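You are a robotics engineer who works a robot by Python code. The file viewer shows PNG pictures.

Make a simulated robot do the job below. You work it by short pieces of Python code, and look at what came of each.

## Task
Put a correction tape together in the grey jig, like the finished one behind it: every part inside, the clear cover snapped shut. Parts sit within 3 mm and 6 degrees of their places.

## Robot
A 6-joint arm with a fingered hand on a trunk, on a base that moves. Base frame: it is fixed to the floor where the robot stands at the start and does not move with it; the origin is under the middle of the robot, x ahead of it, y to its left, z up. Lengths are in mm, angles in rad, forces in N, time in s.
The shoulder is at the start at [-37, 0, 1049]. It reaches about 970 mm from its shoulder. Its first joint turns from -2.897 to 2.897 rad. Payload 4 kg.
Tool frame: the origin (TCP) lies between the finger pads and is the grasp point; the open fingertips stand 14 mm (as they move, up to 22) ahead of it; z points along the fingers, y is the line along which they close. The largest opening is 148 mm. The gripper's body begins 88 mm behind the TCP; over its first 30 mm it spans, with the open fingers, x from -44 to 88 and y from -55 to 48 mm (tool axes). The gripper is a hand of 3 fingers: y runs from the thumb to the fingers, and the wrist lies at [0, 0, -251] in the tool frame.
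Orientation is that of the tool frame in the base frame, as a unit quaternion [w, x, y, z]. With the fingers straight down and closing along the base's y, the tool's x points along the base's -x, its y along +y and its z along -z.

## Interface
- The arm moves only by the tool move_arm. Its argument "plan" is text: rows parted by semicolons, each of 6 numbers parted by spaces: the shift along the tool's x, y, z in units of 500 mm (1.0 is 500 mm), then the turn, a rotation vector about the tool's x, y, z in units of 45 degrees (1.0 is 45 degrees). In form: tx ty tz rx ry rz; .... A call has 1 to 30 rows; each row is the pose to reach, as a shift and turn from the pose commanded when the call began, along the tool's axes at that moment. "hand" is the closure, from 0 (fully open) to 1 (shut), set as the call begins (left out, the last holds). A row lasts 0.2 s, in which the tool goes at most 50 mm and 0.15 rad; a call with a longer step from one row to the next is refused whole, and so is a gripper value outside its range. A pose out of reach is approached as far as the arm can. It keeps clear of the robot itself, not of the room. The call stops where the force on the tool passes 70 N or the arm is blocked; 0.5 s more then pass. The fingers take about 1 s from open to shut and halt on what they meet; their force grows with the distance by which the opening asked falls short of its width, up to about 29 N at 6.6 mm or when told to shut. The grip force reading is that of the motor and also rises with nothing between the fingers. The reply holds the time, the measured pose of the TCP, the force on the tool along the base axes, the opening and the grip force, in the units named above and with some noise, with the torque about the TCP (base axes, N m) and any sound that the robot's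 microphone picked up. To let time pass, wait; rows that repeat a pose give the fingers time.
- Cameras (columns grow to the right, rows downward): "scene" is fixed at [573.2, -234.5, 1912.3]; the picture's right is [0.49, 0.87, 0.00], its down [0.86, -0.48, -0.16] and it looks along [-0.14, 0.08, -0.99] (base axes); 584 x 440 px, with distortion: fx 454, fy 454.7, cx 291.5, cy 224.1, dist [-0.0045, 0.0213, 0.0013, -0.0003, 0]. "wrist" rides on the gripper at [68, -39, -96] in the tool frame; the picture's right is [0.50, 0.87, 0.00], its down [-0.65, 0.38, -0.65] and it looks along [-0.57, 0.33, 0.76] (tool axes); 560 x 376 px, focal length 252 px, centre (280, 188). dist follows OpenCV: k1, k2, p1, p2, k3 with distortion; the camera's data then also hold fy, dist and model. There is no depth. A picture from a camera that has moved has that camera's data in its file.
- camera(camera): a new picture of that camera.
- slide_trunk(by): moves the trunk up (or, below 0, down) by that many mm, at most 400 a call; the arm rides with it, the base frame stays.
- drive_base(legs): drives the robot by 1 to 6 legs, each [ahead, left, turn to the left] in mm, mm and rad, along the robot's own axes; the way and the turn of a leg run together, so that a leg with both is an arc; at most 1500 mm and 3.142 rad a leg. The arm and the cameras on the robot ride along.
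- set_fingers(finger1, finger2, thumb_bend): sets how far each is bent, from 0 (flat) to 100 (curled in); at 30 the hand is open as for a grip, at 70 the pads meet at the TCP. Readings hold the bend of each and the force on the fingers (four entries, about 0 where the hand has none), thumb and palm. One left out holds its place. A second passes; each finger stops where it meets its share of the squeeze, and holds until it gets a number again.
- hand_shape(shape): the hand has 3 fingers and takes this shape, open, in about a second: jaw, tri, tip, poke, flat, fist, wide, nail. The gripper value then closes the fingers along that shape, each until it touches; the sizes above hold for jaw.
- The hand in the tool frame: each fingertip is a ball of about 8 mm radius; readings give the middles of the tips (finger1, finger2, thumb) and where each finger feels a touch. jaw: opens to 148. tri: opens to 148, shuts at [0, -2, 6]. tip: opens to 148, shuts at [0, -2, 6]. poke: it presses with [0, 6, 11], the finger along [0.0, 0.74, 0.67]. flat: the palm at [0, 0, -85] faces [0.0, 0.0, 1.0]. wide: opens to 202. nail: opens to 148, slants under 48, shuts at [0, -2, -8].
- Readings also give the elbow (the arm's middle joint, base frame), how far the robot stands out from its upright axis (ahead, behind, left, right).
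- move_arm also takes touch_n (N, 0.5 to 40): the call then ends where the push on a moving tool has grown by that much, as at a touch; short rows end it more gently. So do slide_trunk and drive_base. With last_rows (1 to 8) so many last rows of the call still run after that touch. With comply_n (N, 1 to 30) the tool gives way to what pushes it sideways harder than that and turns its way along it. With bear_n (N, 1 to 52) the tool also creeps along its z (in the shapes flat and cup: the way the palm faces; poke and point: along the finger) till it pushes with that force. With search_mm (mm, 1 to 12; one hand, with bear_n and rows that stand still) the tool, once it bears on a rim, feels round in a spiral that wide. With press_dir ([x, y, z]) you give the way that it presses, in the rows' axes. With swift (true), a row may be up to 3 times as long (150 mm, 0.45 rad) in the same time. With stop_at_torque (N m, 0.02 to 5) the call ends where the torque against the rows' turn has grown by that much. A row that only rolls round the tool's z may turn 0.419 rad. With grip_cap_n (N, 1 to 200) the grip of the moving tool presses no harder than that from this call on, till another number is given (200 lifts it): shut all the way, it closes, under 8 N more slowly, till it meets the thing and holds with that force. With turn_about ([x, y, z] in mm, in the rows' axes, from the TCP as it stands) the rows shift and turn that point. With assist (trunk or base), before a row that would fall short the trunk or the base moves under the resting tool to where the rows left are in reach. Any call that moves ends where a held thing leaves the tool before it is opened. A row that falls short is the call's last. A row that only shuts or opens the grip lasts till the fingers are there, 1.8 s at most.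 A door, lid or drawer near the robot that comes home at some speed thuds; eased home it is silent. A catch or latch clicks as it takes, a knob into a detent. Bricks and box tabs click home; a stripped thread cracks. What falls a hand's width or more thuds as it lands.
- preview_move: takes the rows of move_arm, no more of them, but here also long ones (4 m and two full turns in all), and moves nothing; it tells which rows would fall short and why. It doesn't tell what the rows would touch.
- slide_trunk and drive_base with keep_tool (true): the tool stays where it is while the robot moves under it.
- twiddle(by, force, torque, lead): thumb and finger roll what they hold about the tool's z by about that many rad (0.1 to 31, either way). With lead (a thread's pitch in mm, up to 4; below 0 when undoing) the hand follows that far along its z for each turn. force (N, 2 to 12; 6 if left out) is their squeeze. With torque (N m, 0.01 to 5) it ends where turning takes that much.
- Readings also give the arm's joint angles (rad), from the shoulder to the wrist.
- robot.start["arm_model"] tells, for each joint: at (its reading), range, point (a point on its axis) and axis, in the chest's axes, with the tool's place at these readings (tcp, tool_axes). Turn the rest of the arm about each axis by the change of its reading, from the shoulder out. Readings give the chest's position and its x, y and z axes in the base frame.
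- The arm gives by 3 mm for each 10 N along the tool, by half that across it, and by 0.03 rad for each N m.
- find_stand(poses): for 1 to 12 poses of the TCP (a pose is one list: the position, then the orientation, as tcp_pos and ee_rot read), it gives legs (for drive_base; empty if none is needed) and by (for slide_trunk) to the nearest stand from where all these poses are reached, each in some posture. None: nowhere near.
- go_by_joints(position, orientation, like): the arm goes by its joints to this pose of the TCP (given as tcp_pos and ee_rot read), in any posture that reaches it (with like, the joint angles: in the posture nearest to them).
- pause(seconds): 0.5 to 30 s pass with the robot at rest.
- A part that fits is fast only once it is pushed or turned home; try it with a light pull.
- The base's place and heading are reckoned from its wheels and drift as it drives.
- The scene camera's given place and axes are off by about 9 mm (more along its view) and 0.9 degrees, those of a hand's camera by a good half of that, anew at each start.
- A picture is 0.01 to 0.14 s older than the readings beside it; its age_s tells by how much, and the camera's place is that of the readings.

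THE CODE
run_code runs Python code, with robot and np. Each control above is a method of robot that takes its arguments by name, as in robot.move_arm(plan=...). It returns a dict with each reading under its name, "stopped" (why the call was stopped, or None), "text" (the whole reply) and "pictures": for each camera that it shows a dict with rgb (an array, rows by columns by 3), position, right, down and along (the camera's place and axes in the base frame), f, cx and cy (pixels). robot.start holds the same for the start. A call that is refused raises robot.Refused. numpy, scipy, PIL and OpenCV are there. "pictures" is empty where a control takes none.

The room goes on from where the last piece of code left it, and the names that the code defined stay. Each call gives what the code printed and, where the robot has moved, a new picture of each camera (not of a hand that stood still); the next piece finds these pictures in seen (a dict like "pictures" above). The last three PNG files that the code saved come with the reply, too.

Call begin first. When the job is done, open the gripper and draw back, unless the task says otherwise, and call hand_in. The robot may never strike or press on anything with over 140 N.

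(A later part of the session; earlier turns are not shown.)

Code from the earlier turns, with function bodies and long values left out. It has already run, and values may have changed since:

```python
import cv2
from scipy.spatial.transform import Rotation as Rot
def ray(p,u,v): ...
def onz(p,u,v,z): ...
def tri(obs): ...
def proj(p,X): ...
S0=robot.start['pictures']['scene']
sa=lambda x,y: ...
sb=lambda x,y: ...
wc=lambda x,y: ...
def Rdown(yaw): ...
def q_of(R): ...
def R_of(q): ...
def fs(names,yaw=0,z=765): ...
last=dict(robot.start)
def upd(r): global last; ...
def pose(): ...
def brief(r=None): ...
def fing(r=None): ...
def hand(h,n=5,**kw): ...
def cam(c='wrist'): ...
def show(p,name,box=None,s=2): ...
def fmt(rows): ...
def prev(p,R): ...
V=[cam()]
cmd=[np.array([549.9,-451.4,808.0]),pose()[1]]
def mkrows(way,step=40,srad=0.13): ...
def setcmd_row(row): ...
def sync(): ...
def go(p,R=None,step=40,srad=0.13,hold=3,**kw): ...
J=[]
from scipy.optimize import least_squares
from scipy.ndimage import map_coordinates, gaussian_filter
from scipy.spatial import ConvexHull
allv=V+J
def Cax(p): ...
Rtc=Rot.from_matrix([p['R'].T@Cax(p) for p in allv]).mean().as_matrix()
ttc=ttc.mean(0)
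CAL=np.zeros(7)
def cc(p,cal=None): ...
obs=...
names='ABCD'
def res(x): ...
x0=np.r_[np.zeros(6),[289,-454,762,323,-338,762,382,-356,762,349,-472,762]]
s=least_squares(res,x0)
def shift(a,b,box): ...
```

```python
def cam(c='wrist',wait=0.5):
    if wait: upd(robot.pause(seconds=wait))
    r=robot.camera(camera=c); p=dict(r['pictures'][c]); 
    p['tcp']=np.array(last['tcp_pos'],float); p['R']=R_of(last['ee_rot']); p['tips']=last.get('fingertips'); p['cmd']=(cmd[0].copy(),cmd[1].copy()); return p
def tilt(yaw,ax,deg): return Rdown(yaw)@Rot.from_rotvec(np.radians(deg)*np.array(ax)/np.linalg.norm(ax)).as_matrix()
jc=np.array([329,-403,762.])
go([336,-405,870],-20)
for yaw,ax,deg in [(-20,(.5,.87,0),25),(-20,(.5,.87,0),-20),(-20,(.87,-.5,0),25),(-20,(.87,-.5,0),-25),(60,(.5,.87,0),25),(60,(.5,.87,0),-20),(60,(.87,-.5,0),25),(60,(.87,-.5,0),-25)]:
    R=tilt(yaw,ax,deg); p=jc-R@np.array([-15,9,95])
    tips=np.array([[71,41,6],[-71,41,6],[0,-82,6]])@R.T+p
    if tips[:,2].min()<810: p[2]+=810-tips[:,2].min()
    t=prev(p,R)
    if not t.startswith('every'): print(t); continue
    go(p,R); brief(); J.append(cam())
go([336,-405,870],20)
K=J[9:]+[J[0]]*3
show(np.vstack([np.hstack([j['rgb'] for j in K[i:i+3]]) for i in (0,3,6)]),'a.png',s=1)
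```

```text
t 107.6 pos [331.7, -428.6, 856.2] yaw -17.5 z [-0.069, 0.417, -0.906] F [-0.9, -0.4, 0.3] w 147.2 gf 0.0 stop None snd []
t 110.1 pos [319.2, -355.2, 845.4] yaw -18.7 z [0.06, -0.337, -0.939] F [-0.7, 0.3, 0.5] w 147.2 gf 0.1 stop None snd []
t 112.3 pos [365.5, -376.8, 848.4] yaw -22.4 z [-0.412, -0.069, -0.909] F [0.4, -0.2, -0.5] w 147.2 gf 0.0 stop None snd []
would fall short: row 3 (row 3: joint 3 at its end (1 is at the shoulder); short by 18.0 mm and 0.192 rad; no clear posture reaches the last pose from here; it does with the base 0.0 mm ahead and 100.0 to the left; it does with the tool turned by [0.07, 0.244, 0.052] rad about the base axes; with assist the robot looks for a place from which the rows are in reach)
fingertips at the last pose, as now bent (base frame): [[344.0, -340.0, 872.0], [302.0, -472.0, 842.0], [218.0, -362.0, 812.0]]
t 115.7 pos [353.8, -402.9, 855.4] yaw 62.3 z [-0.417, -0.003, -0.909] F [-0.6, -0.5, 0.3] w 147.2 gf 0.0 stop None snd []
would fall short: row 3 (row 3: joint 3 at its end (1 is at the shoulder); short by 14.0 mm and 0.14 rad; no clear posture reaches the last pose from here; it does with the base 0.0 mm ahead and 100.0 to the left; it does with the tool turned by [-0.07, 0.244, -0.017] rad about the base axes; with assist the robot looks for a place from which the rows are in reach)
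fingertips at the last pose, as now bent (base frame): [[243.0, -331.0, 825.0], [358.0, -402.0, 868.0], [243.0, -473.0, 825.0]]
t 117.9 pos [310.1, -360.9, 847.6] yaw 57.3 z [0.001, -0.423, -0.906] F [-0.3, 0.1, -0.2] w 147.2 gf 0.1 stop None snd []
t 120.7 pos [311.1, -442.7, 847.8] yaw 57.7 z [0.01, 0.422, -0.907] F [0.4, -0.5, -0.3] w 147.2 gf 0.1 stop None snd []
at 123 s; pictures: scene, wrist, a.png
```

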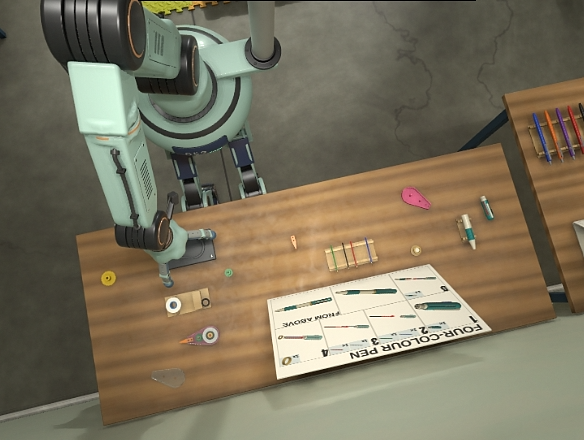

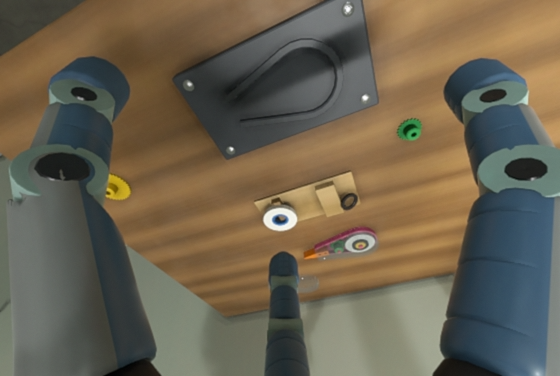

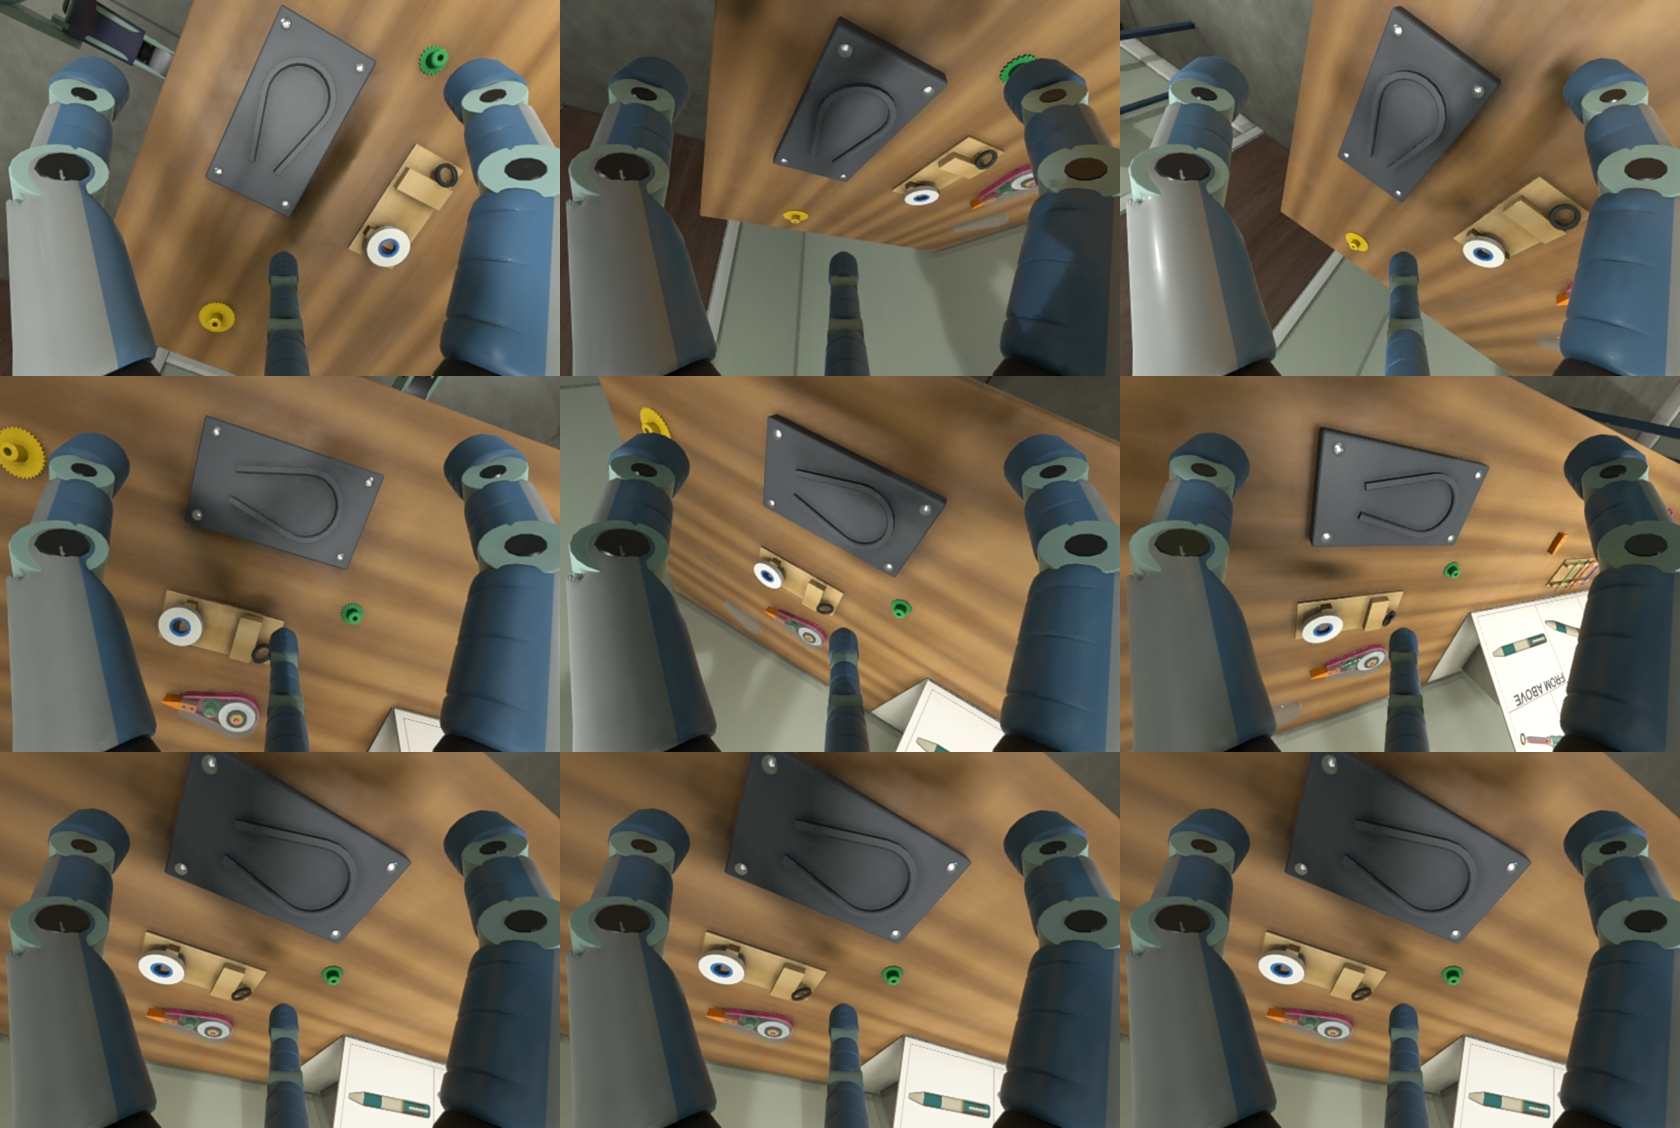

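```python
obs.update({9:dict(B=(286,23),C=(360,68),D=(286,204),A=(218,171)),10:dict(B=(285,50),C=(368,89),D=(283,177),A=(224,160)),
11:dict(B=(277,30),C=(358,90),D=(279,193),A=(227,155)),12:dict(A=(216,56),B=(370,105),C=(340,181),D=(197,139)),
13:dict(A=(218,58),B=(365,133),C=(329,191),D=(212,127)),14:dict(A=(218,73),B=(358,92),C=(331,162),D=(206,161))})
s=least_squares(res,x0); print(s.x[:3],np.degrees(s.x[3:6]),s.x[6:].reshape(4,3),np.sqrt(np.mean(s.fun**2)))
CAL[:6]=s.x[:6]; SCR=s.x[6:].reshape(4,3)
ttc=np.array([67.3,-39.2,-95.3])
def cc(p,cal=None,d=None):
    cal=CAL if cal is None else cal
    if d is None: d=p.get('d',np.zeros(6))
    C=Rot.from_matrix(Cax(p)).as_matrix(); Rt=C@Rtc.T
    pos=0.5*(np.array(p['position'])+p['tcp']+Rt@ttc)+d[:3]
    Rt=Rot.from_rotvec(d[3:6]).as_matrix()@Rt
    C2=Rt@Rtc@Rot.from_rotvec(cal[3:6]).as_matrix()
    return dict(rgb=p['rgb'],position=pos+Rt@cal[:3],right=C2[:,0],down=C2[:,1],along=C2[:,2],f=p['f']+cal[6],cx=p['cx']-.5,cy=p['cy']-.5,Rt=Rt,T=pos-Rt@ttc)
FM=np.zeros((376,560),np.uint8)
for poly in ([(44,50),(135,50),(135,200),(165,376),(0,376),(0,140),(44,130)],[(438,52),(535,52),(560,130),(560,376),(432,376),(445,200)],[(262,246),(305,246),(315,376),(258,376)]): cv2.fillPoly(FM,[np.array(poly)],1)
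def chan(p,w): 
    return p['rgb'].astype(float)@np.array(w,float)
def edge_at(img,uv,nrm,rng=4,sign=1,minc=10):
    # returns offset along nrm of the strongest rising (sign=1) edge; nan if weak
    t=np.arange(-rng-2,rng+2.01,0.25); tg=np.stack([-nrm[:,1],nrm[:,0]],1)
    pr=0
    for k in(-0.7,0,0.7):
        P=uv[:,None,:]+t[None,:,None]*nrm[:,None,:]+k*tg[:,None,:]
        pr=pr+map_coordinates(img,[P[...,1],P[...,0]],order=1,mode='nearest')/3
    g=gaussian_filter(pr,(0,2),order=(0,1),mode='nearest')*4
    g=np.abs(g) if sign==0 else g*sign
    out=np.full(len(uv),np.nan)
    for i in range(len(uv)):
        j=8+np.argmax(g[i,8:-8])
        if g[i,j]<minc or j==8 or j==len(t)-9: continue
        w=np.clip(g[i,j-6:j+7]-0.4*g[i,j],0,None); out[i]=(w@t[j-6:j+7])/w.sum()
    return out
def boxc(b):
    cx,cy,a,L,W,zt,zb=b; u=np.array([np.cos(a),np.sin(a)]); v=np.array([-u[1],u[0]])
    return np.array([[*(np.array([cx,cy])+i*u*L/2+j*v*W/2),z] for z in(zt,zb) for i,j in((-1,-1),(1,-1),(1,1),(-1,1))])
def inimg(uv,m=4): return (uv[:,0]>m)&(uv[:,0]<559-m)&(uv[:,1]>m)&(uv[:,1]<375-m)
def box_edges(p,q,b,rng=4,mask=FM,minc=6):
    X=boxc(b); U=proj(q,X); h=ConvexHull(U).vertices; img=chan(p,(1,0,-1)); E=[]
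    for i,j in zip(h,np.roll(h,-1)):
        d=U[j]-U[i]; l=np.linalg.norm(d)
        if l<15: continue
        n=np.array([d[1],-d[0]])/l
        if n@(U[i]-U.mean(0))<0: n=-n
        s=np.arange(4,l-4,3)/l; uv=U[i]+s[:,None]*d; uv=uv[inimg(uv,6)]
        if mask is not None and len(uv): uv=uv[mask[uv[:,1].astype(int),uv[:,0].astype(int)]==0]
        if len(uv)<2: continue
        o=edge_at(img,uv,np.tile(n,(len(uv),1)),rng,1,minc); k=~np.isnan(o)
        if k.sum(): E.append((i,j,uv[k]+o[k,None]*n))
    return E
def box_res(q,b,E):
    U=proj(q,boxc(b)); r=[]
    for i,j,pt in E:
        d=U[j]-U[i]; n=np.array([d[1],-d[0]])/np.linalg.norm(d); r.append((pt-U[i])@n)
    return np.concatenate(r) if r else np.zeros(0)
c=SCR.mean(0); u=SCR[1]+SCR[2]-SCR[0]-SCR[3]
BOX=np.array([c[0],c[1],np.arctan2(u[1],u[0]),np.linalg.norm(u)/2+14,np.linalg.norm(SCR[2]-SCR[1])+14,c[2]-1,c[2]-9]); print(BOX)
D=np.zeros((len(J),6))
for it,rng in enumerate((7,4,2.5)):
    EE=[box_edges(p,cc(p,CAL,D[i]),BOX,rng) for i,p in enumerate(J)]
    def f(x):
        cal=x[:7];b=x[7:14];d=x[14:].reshape(-1,6)
        return np.concatenate([box_res(cc(p,cal,d[i]),b,EE[i])/0.6 for i,p in enumerate(J)]+[d[:,:3].ravel()/0.55,d[:,3:].ravel()/0.0012,[cal[6]/1.0]])
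    s=least_squares(f,np.r_[CAL,BOX,D.ravel()],loss='soft_l1',x_scale='jac',max_nfev=15)
    CAL=s.x[:7];BOX=s.x[7:14];D=s.x[14:].reshape(-1,6)
    print(CAL[:3],np.degrees(CAL[3:6]),CAL[6],BOX,np.degrees(BOX[2]),np.median(np.abs(s.fun))*.6)
print(np.c_[D[:,:3],np.degrees(D[:,3:])])
cov=np.linalg.inv(s.jac.T@s.jac); print(np.sqrt(np.diag(cov))[:14].round(3).tolist())
for i,p in enumerate(J): p['d']=D[i]
```

```text
[ 2.41 -2.07 -8.27] [-0.12 -1.02  1.73] [[ 278.01 -452.53  771.59]
 [ 319.28 -333.15  771.91]
 [ 381.06 -354.27  772.43]
 [ 339.88 -474.13  772.44]] 1.2772962665723695
[ 329.56 -403.52    1.24  140.52   79.29  771.09  763.09]
[-3.49 -2.6   0.57] [ 0.    0.55 -0.13] -0.6171846034005035 [ 329.8  -403.58    1.28  140.23   79.99  770.07  761.29] 73.1803239966499 0.06963933371039126
[-3.64 -2.37  0.84] [ 0.02  0.51 -0.09] -0.6353509694246207 [ 329.82 -403.6     1.28  139.97   79.81  770.12  761.26] 73.12886511753518 0.05132382381180344
[-3.66 -2.38  0.87] [ 0.02  0.52 -0.1 ] -0.638214863378302 [ 329.81 -403.6     1.28  139.96   79.8   770.1   761.27] 73.14288570003652 0.05011215575376444
[[-0.17  0.79 -0.19  0.01  0.01 -0.01]
 [-0.33  0.29 -0.14 -0.02  0.01  0.11]
 [-0.11  0.92 -0.14  0.03  0.   -0.04]
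 [-0.56  0.26  0.24  0.01  0.01  0.01]
 [ 0.38 -0.38  0.14 -0.06 -0.01  0.08]
 [-0.48 -0.04 -0.08 -0.01  0.02 -0.03]
 [ 0.78  0.27  0.03  0.   -0.02  0.  ]
 [-0.14 -0.51  0.05 -0.01  0.02  0.  ]
 [ 0.1   0.24 -0.02  0.01  0.   -0.01]
 [-0.7  -0.21 -0.18  0.01  0.03 -0.06]
 [ 0.26 -0.44 -0.57 -0.    0.    0.04]
 [ 0.22  0.06  0.03 -0.03 -0.01  0.02]
 [ 0.11  0.2   0.37  0.02 -0.01 -0.08]
 [ 0.22 -0.91  0.17 -0.03  0.01 -0.01]
 [ 0.32 -0.56  0.17 -0.04 -0.01  0.02]]
[0.647, 0.514, 1.514, 0.001, 0.003, 0.003, 0.521, 0.207, 0.214, 0.004, 1.088, 0.628, 0.796, 0.819]
at 123 s; pictures: none, as the robot has not moved
```

```python
BOX[3:5]=[140,79.8]
def rect(q,c,ang,z,w,h,s=8,n=None):
    # top view: x right along ang, y up
    u=np.array([np.cos(ang),np.sin(ang),0]); v=np.array([-u[1],u[0],0])
    xs=(np.arange(int(w*s))+.5)/s-w/2; ys=h/2-(np.arange(int(h*s))+.5)/s
    X=np.array([c[0],c[1],z])+xs[None,:,None]*u+ys[:,None,None]*v
    U=proj(q,X.reshape(-1,3)).reshape(len(ys),len(xs),2).astype(np.float32)
    return cv2.remap(q['rgb'],U[...,0],U[...,1],cv2.INTER_CUBIC)
def grid(im,w,h,s,st=10,col=(0,255,255)):
    im=np.ascontiguousarray(im)
    for x in np.arange(-(w//2//st)*st,w/2,st):
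        for y in np.arange(-(h//2//st)*st,h/2,st):
            cv2.drawMarker(im,(int((x+w/2)*s),int((h/2-y)*s)),(255,0,0) if x==0 and y==0 else col,cv2.MARKER_CROSS,7,1)
    return im
def stretch(im,lo=1,hi=99):
    a,b=np.percentile(im,[lo,hi]); return np.clip((im-a)/(b-a)*255,0,255).astype(np.uint8)
T=[]
for z in (771,772,773,774,775,776):
    m=np.mean([rect(cc(p),BOX[:2],BOX[2],z,100,64,6).astype(float) for p in J],0); T.append(grid(stretch(m),100,64,6))
show(np.vstack([np.hstack(T[i:i+2]) for i in (0,2,4)]),'a.png',s=1)
T=[grid(stretch(rect(cc(J[i]),BOX[:2],BOX[2],773,100,64,6).astype(float)),100,64,6) for i in (0,1,4,7,9,14)]
show(np.vstack([np.hstack(T[i:i+2]) for i in (0,2,4)]),'b.png',s=1)
```

```text
at 123 s; pictures: a.png, b.png
```

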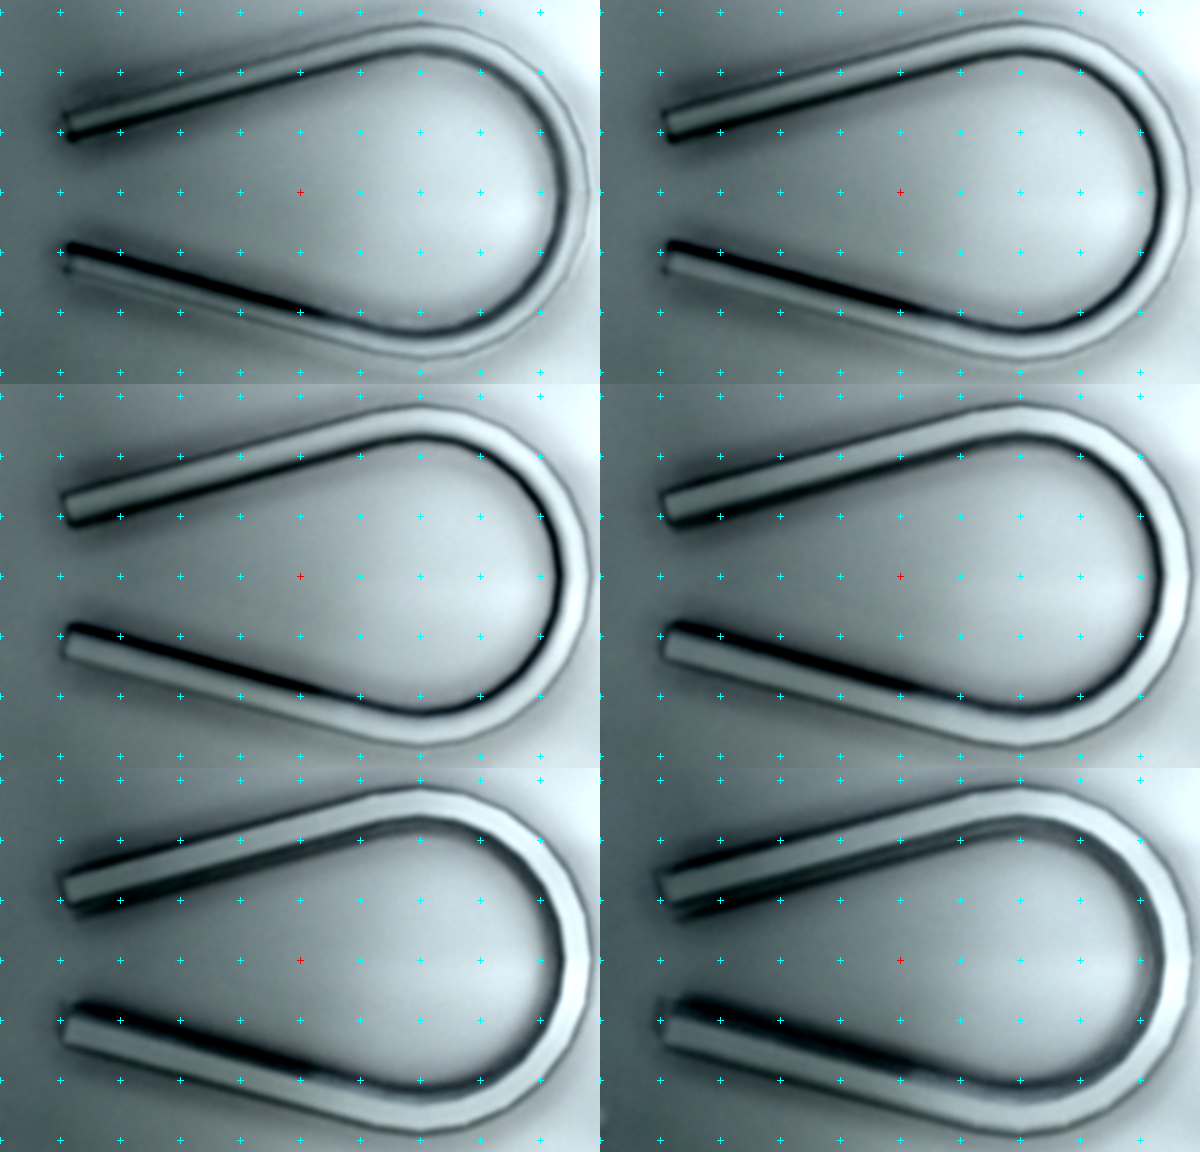

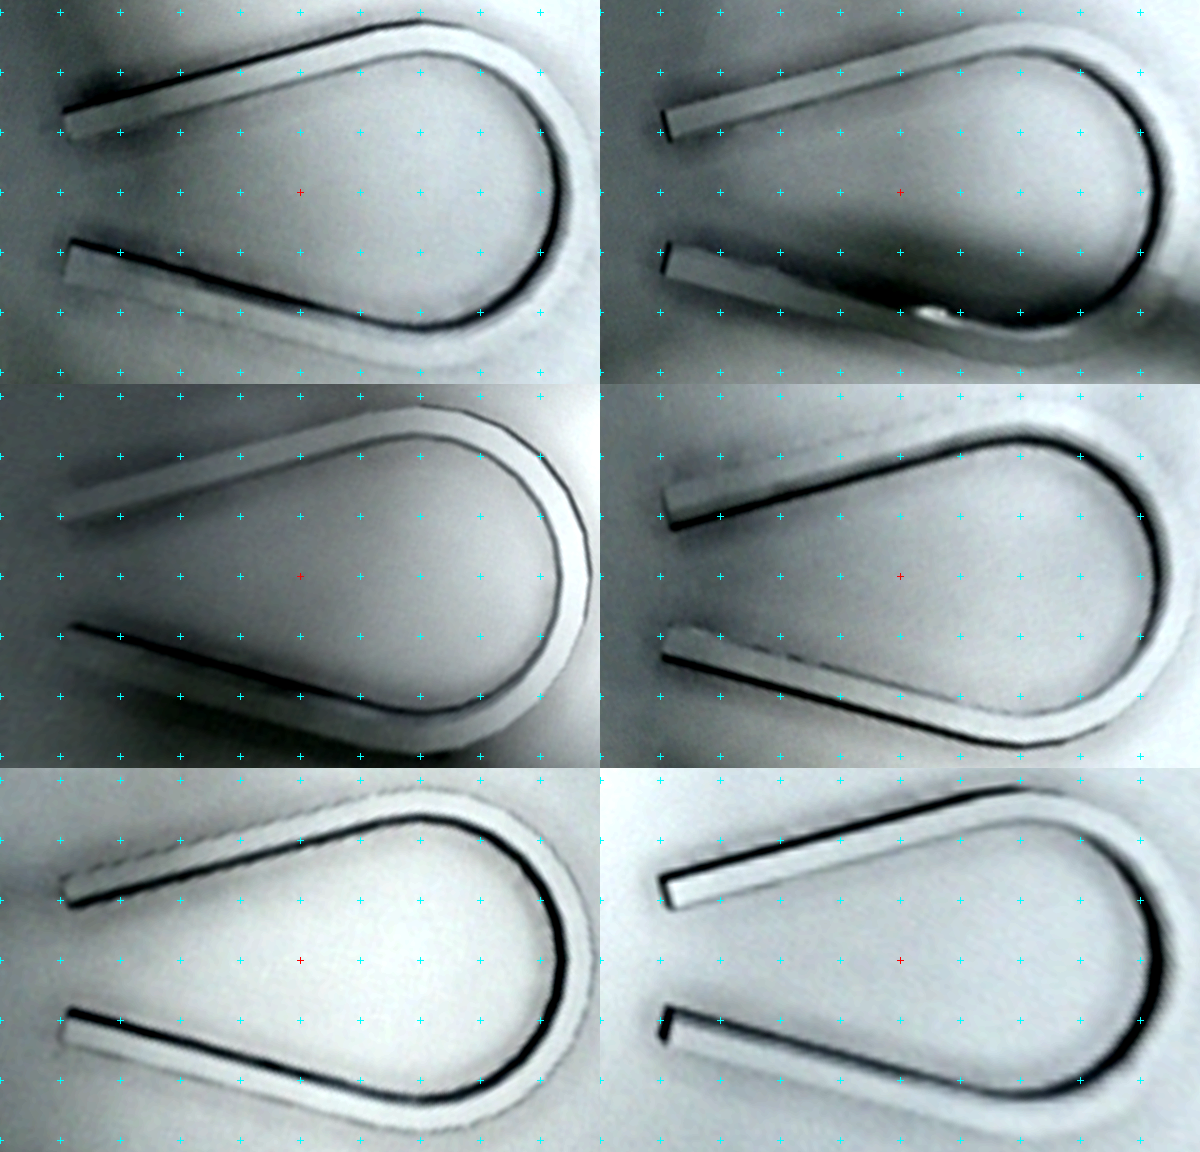

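```python
G={}
def look(name,xy,yaws,z=812):
    G.setdefault(name,[])
    for y in yaws:
        go([xy[0],xy[1],z],y); G[name].append(cam())
    brief()
go([435,-339,860],20); look('green',(433,-339),(20,110,-70))
go([435,-339,860],-40); go([445,-158,860],-40); look('tip',(443,-158),(-70,20,110))
go([445,-158,880],60); go([498,171,880],60); look('pink',(498,171),(150,60,-30,-100))
box=(190,60,370,220)
show(np.vstack([np.hstack([p['rgb'][box[1]:box[3],box[0]:box[2]] for p in G[k]]) for k in('green','tip')]),'a.png',s=3)
box=(170,40,390,230)
show(np.vstack([np.hstack([p['rgb'][box[1]:box[3],box[0]:box[2]] for p in G['pink'][i:i+2]]) for i in(0,2)]),'b.png',s=3.3)
```

```text
t 132.3 pos [434.2, -335.9, 811.3] yaw 159.6 z [-0.001, -0.02, -1.0] F [-0.2, 0.0, 0.2] w 147.2 gf 0.2 stop None snd []
t 139.6 pos [430.9, -350.0, 777.0] yaw 164.9 z [-0.065, -0.073, -0.995] F [-23.7, 10.9, 29.4] w 146.8 gf 0.1 stop None snd []
STOP stopped in row 2: the force on the tool passed its limit at 78 N (the readings are from after the stop); the commanded pose is now the measured one
t 154.5 pos [290.8, -235.1, 769.3] yaw 131.8 z [-0.019, -0.069, -0.997] F [-21.4, 3.7, 10.0] w 147.4 gf 0.0 stop None snd []
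at 154 s; hardest force stop 78 N; pictures: scene, wrist, a.png, b.png
```

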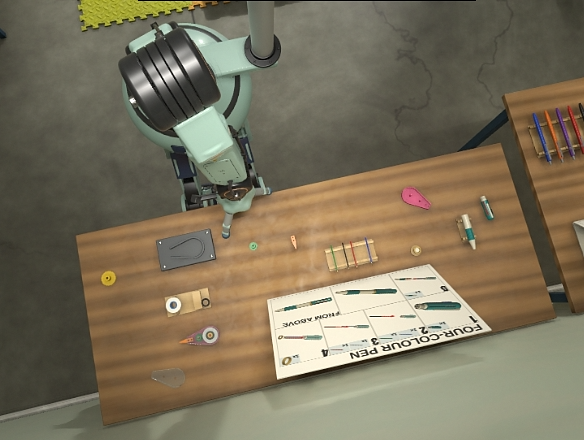

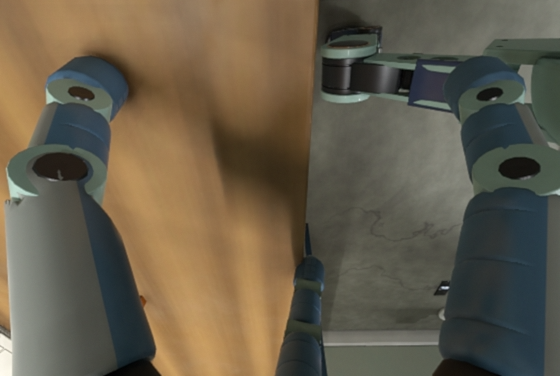

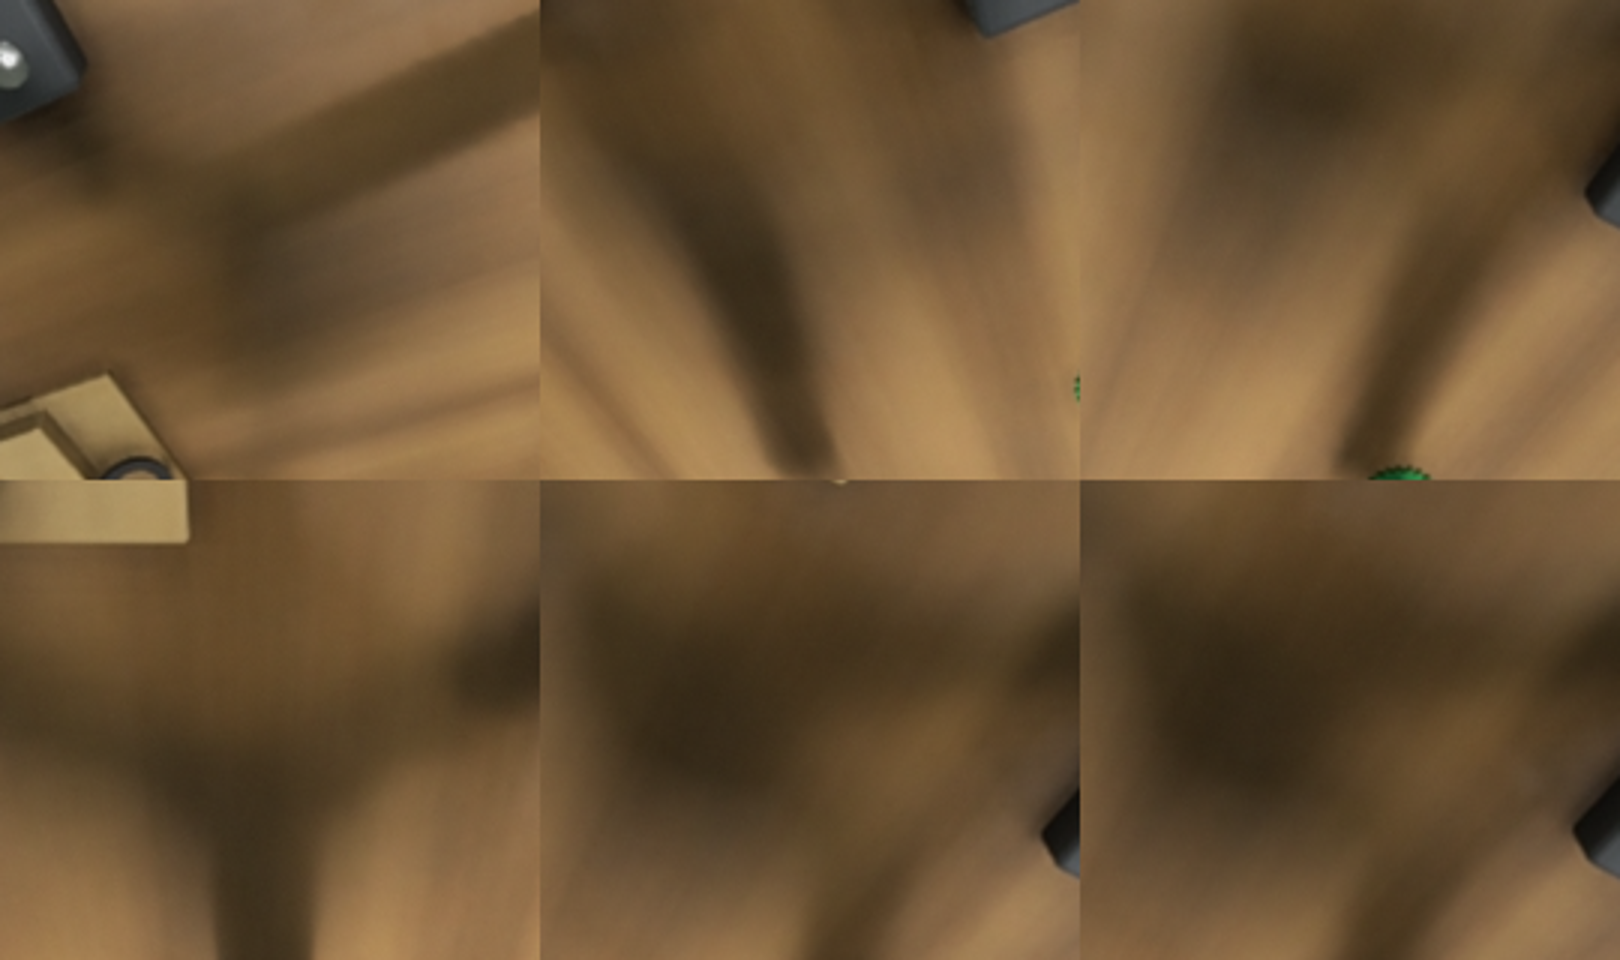

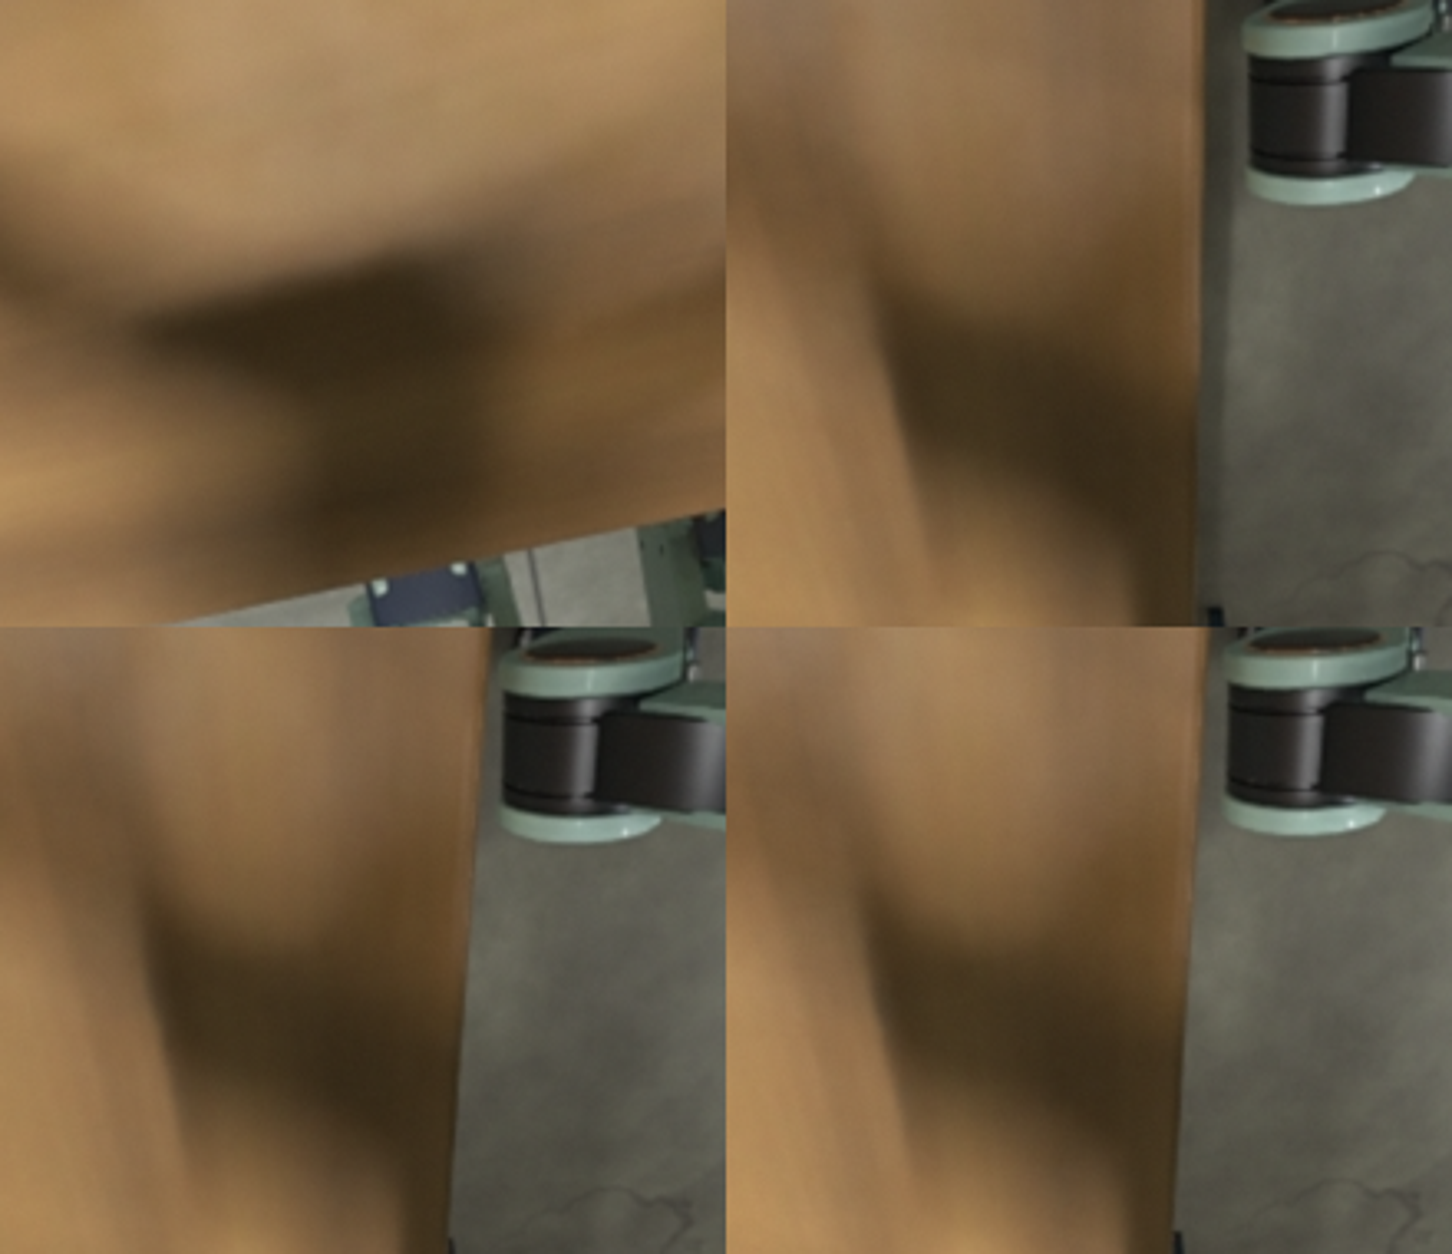

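```python
print(last['text'])
sync(); p0=cmd[0].copy()
r=upd(robot.move_arm(plan=fmt(mkrows([(p0+[0,0,110],cmd[1])],15)))); print(r['text'])
for k in G:
    for p in G[k]: print(k,p['tcp'],p['cmd'][0],round(np.degrees(np.arctan2(p['R'][1,1],p['R'][0,1]))))
show(np.vstack([np.hstack([p['rgb'] for p in G[k][:3]]) for k in('green','tip')]),'a.png',s=1)
s=robot.camera(camera='scene')['pictures']['scene']
show(np.vstack([S0['rgb'][200:400,70:340],s['rgb'][200:400,70:340]]),'b.png',s=3.5)
```

```text
time_s: 154.5
tcp_pos: [290.8, -235.1, 769.3]
ee_rot: [-0.021, -0.356, 0.934, -0.029]
ft_force: [-21.4, 3.7, 10.0]
mean force: [-20.73, 2.38, 10.22]
torque: [0.2, -0.16, 1.8]
gripper_width: 147.4
gripper_force: 0.0
shape: jaw
bend: [30.0, 29.0, 29.0]
finger forces: [0.1, 20.8, 0.0, 0.0, 4.6, 0.0]
fingertips: [[72.0, 40.9, 6.5], [-62.7, 57.7, 2.9], [-0.2, -81.4, 5.2]]
touch: [-, [-67.2, 55.5, 1.1], [-1.6, -83.7, 11.3]]
joint angles: [-0.304, 0.358, 0.0, 2.601, -1.278, 0.126, -1.014]
elbow: [253.5, -235.8, 1363.1]
trunk travel left (down, up): [-200.0, 117.0]
robot x, y, heading: [67.0, -231.0, -0.292]
stands out: [296.0, 308.0, 355.0, 260.0]
chest position: [2.0, -212.2, 1063.1]
chest axes: [[0.9428, -0.2847, -0.1732], [0.2892, 0.9573, 0.0003], [0.1657, -0.0504, 0.9849]]
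stops so far: 1, the hardest at 78 N
time_s: 155.4
tcp_pos: [291.0, -235.0, 769.5]
ee_rot: [-0.021, -0.356, 0.934, -0.029]
ft_force: [-20.2, 4.0, 9.6]
torque: [0.15, -0.14, 1.79]
gripper_width: 148.0
gripper_force: 0.2
shape: jaw
bend: [30.0, 29.0, 30.0]
finger forces: [0.1, 21.3, 0.0, 0.0, 5.1, 0.0]
fingertips: [[72.0, 40.9, 6.5], [-61.9, 58.1, 3.6], [0.1, -82.5, 5.5]]
touch: [-, [-67.5, 54.8, 3.1], [-1.2, -82.7, 12.3]]
joint angles: [-0.305, 0.356, 0.0, 2.601, -1.279, 0.127, -1.011]
elbow: [253.0, -236.2, 1360.4]
out of reach, approached as far as the arm can: row 1 (row 1: joint 3 at its end (1 is at the shoulder); short by 14.0 mm and 0.0 rad)
joints allow a turn about the tool's z of: [0.0, 0.0]
trunk travel left (down, up): [-200.0, 117.0]
robot x, y, heading: [67.0, -231.0, -0.292]
stands out: [296.0, 308.0, 355.0, 260.0]
chest position: [2.0, -212.1, 1063.1]
chest axes: [[0.9428, -0.2848, -0.1732], [0.2892, 0.9573, 0.0003], [0.1657, -0.0503, 0.9849]]
stops so far: 1, the hardest at 78 N
green [ 433.8 -339.   811.5] [ 433. -339.  812.] 20
green [ 432.3 -338.7  810.9] [ 433. -339.  812.] 110
green [ 434.2 -335.9  811.3] [ 433. -339.  812.] 160
tip [ 439.3 -357.1  776.2] [ 443. -158.  812.] 133
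tip [ 431.8 -353.1  777.5] [ 443. -158.  812.] 162
tip [ 430.9 -350.   777. ] [ 443. -158.  812.] 165
pink [ 311.4 -238.6  770. ] [498. 171. 812.] -152
pink [ 291.8 -235.6  766.3] [498. 171. 812.] 129
pink [ 290.5 -234.6  769.3] [ 291.8 -236.   769.2] 132
pink [ 290.8 -235.1  769.3] [498. 171. 812.] 132
at 155 s; pictures: scene, wrist, a.png, b.png
```

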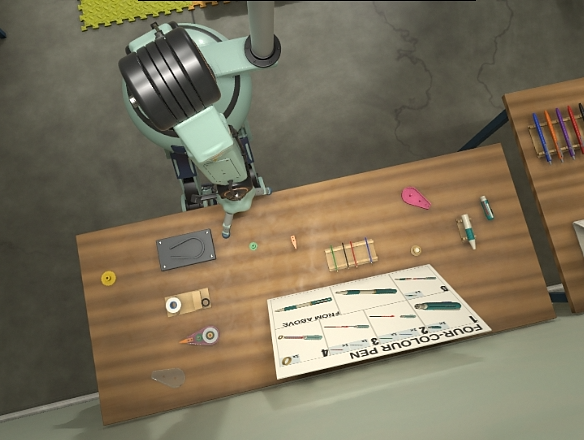

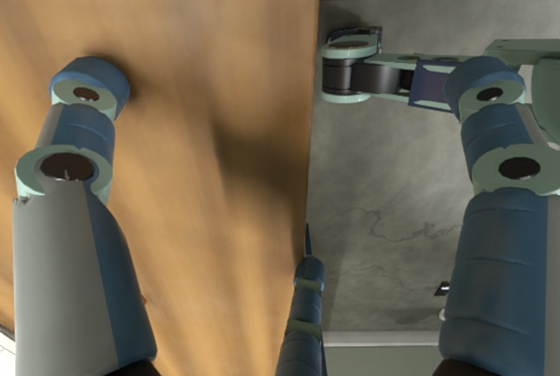

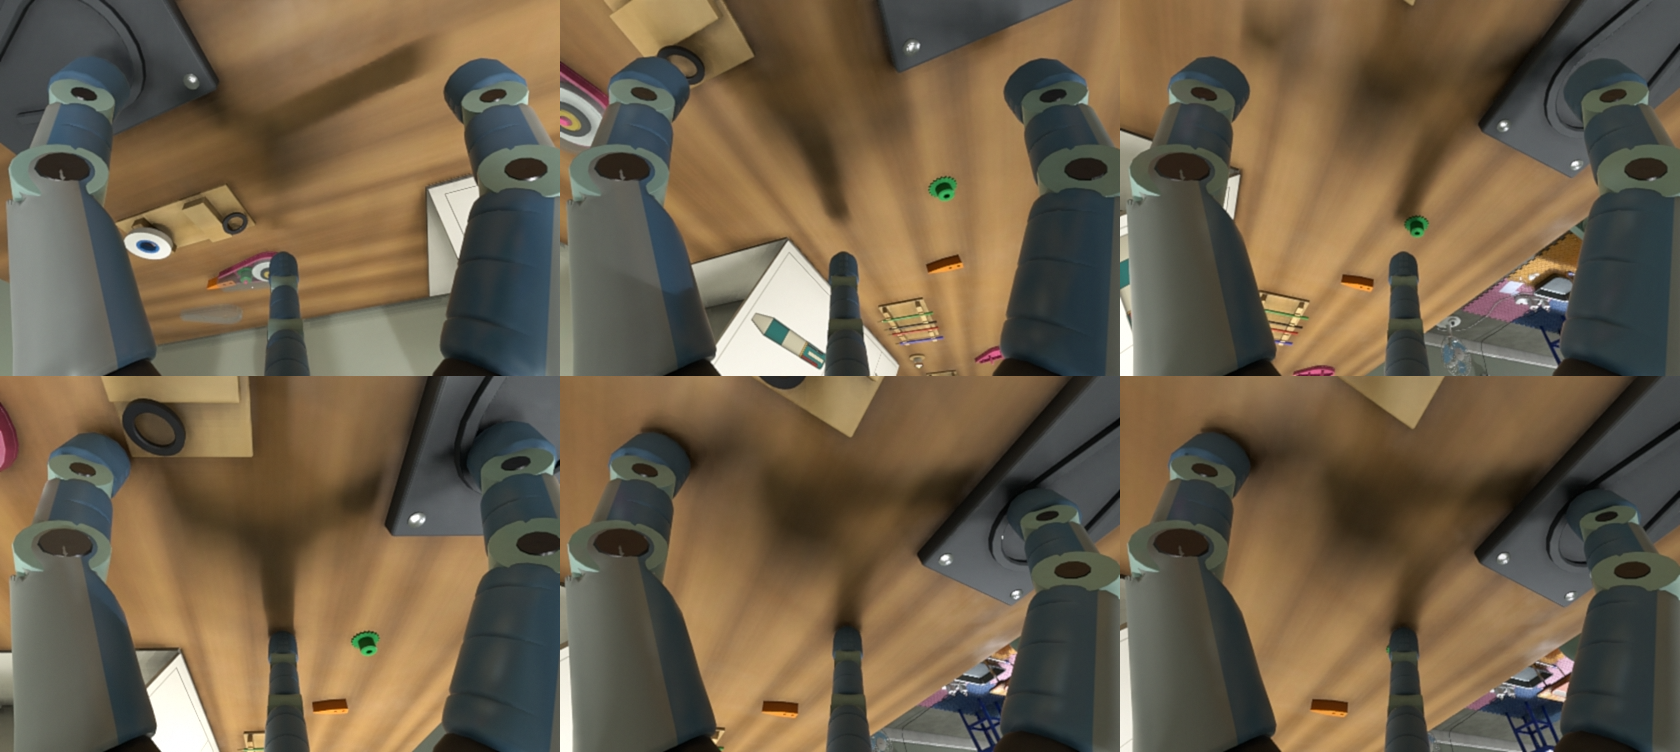

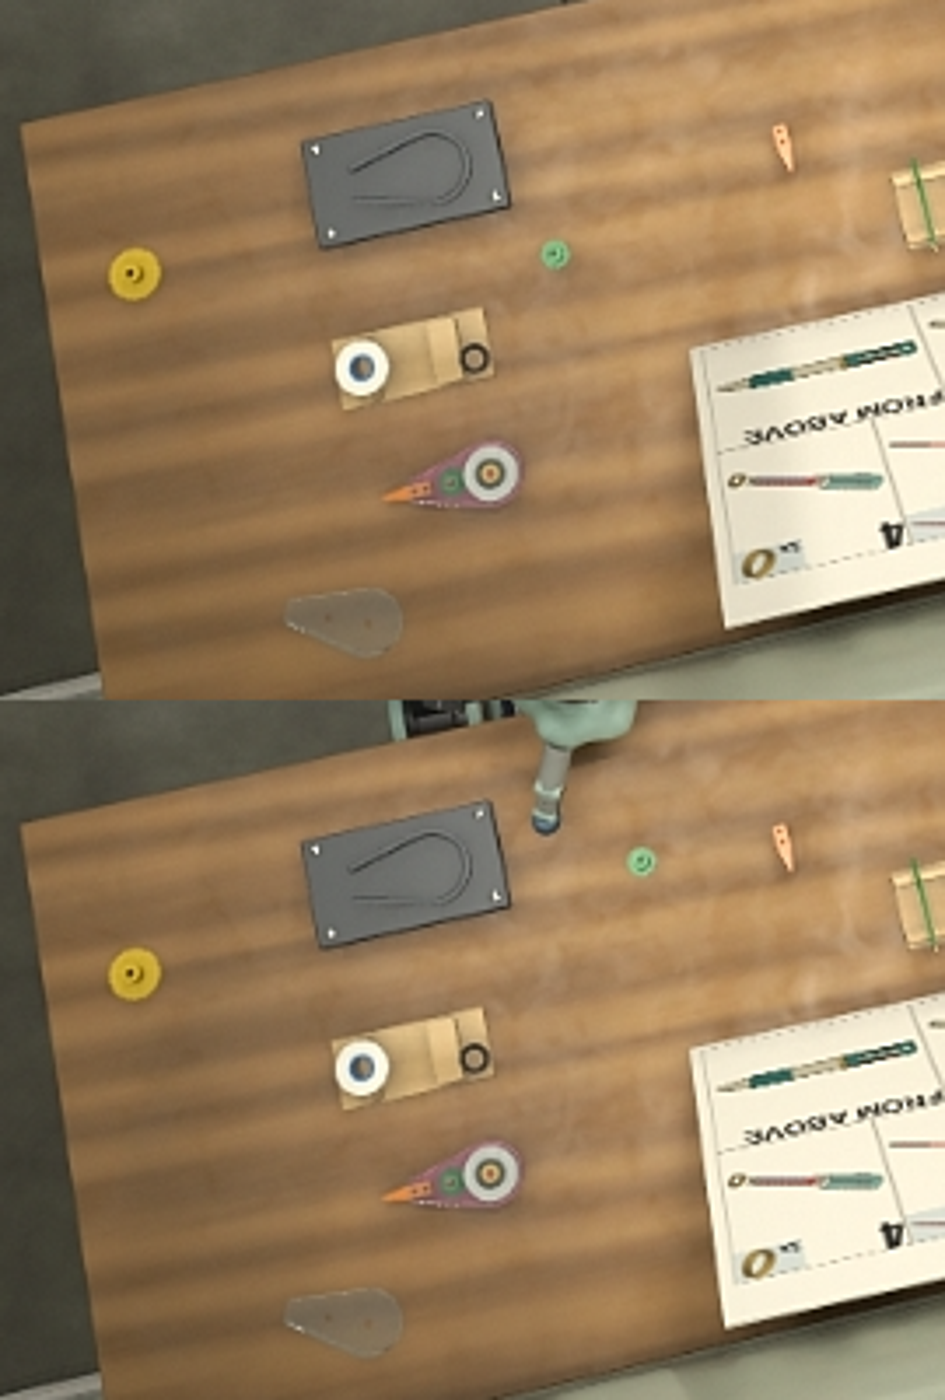

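```python
r=upd(robot.slide_trunk(by=50)); print(r['text'])
```

```text
time_s: 156.4
tcp_pos: [291.0, -234.8, 769.5]
ee_rot: [-0.021, -0.354, 0.935, -0.029]
ft_force: [-21.5, 3.9, 10.3]
torque: [0.18, -0.2, 1.72]
gripper_width: 148.0
gripper_force: 0.0
shape: jaw
bend: [30.0, 29.0, 30.0]
finger forces: [0.0, 21.5, 0.0, 0.0, 5.1, 0.1]
fingertips: [[72.0, 40.9, 6.5], [-62.3, 58.3, 4.7], [0.1, -82.5, 5.5]]
touch: [-, [-67.2, 54.9, 2.6], [-0.6, -83.5, 11.7]]
joint angles: [-0.305, 0.356, 0.0, 2.601, -1.278, 0.127, -1.012]
elbow: [253.0, -236.2, 1360.4]
out of reach, approached as far as the arm can: row 1
trunk travel left (down, up): [-200.0, 117.0]
robot x, y, heading: [67.0, -231.0, -0.292]
stands out: [296.0, 308.0, 355.0, 260.0]
chest position: [1.9, -212.1, 1063.1]
chest axes: [[0.9428, -0.2848, -0.1732], [0.2892, 0.9573, 0.0003], [0.1657, -0.0503, 0.9849]]
stops so far: 1, the hardest at 78 N
at 156 s; pictures: scene, wrist
```

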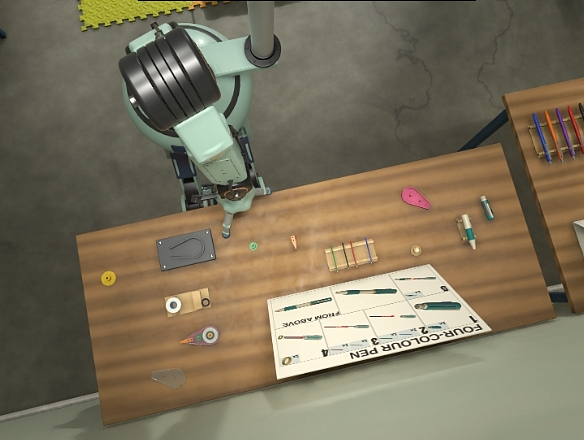

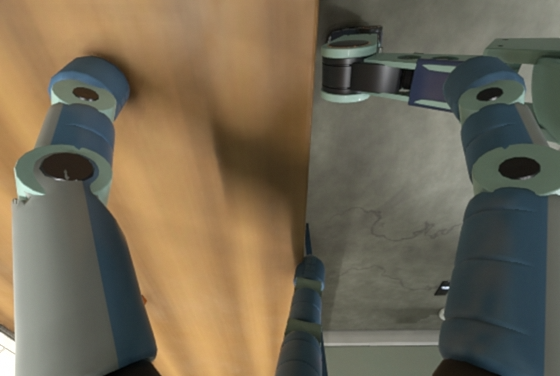

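```python
sync(); p0,R0=cmd[0].copy(),cmd[1].copy()
nn=np.array([.957,-.29,0]); tt=np.array([.29,.957,0])
def lean(a): return Rot.from_rotvec(tt*a).as_matrix()@R0
print((lean(0.1)@np.array([0,0,-251.]))-(R0@np.array([0,0,-251.])))
way=[(p0+[0,0,22],lean(0.12)),(p0+[0,0,45]+nn*10,lean(0.15)),(p0+[0,0,75]+nn*35,lean(0.12)),(p0+[0,0,100]+nn*65,lean(0.08))]
rows=mkrows(way,45,0.14); t=robot.preview_move(plan=fmt(rows))['text']; print(len(rows),t)
if t.startswith('every'):
    r=upd(robot.move_arm(plan=fmt(rows))); print(r['text']); sync()
```

```text
[23.92 -7.25 -1.2 ]
4 would fall short: row 1, 2, 3, 4 (row 1: joint 3 at its end (1 is at the shoulder); short by 22.0 mm and 0.122 rad; another posture of the arm reaches the last pose; with assist the robot looks for a place from which the rows are in reach)
fingertips at the last pose, as now bent (base frame): [[273.0, -269.0, 867.0], [367.0, -173.0, 858.0], [405.0, -322.0, 860.0]]
at 156 s; pictures: scene, wrist
```

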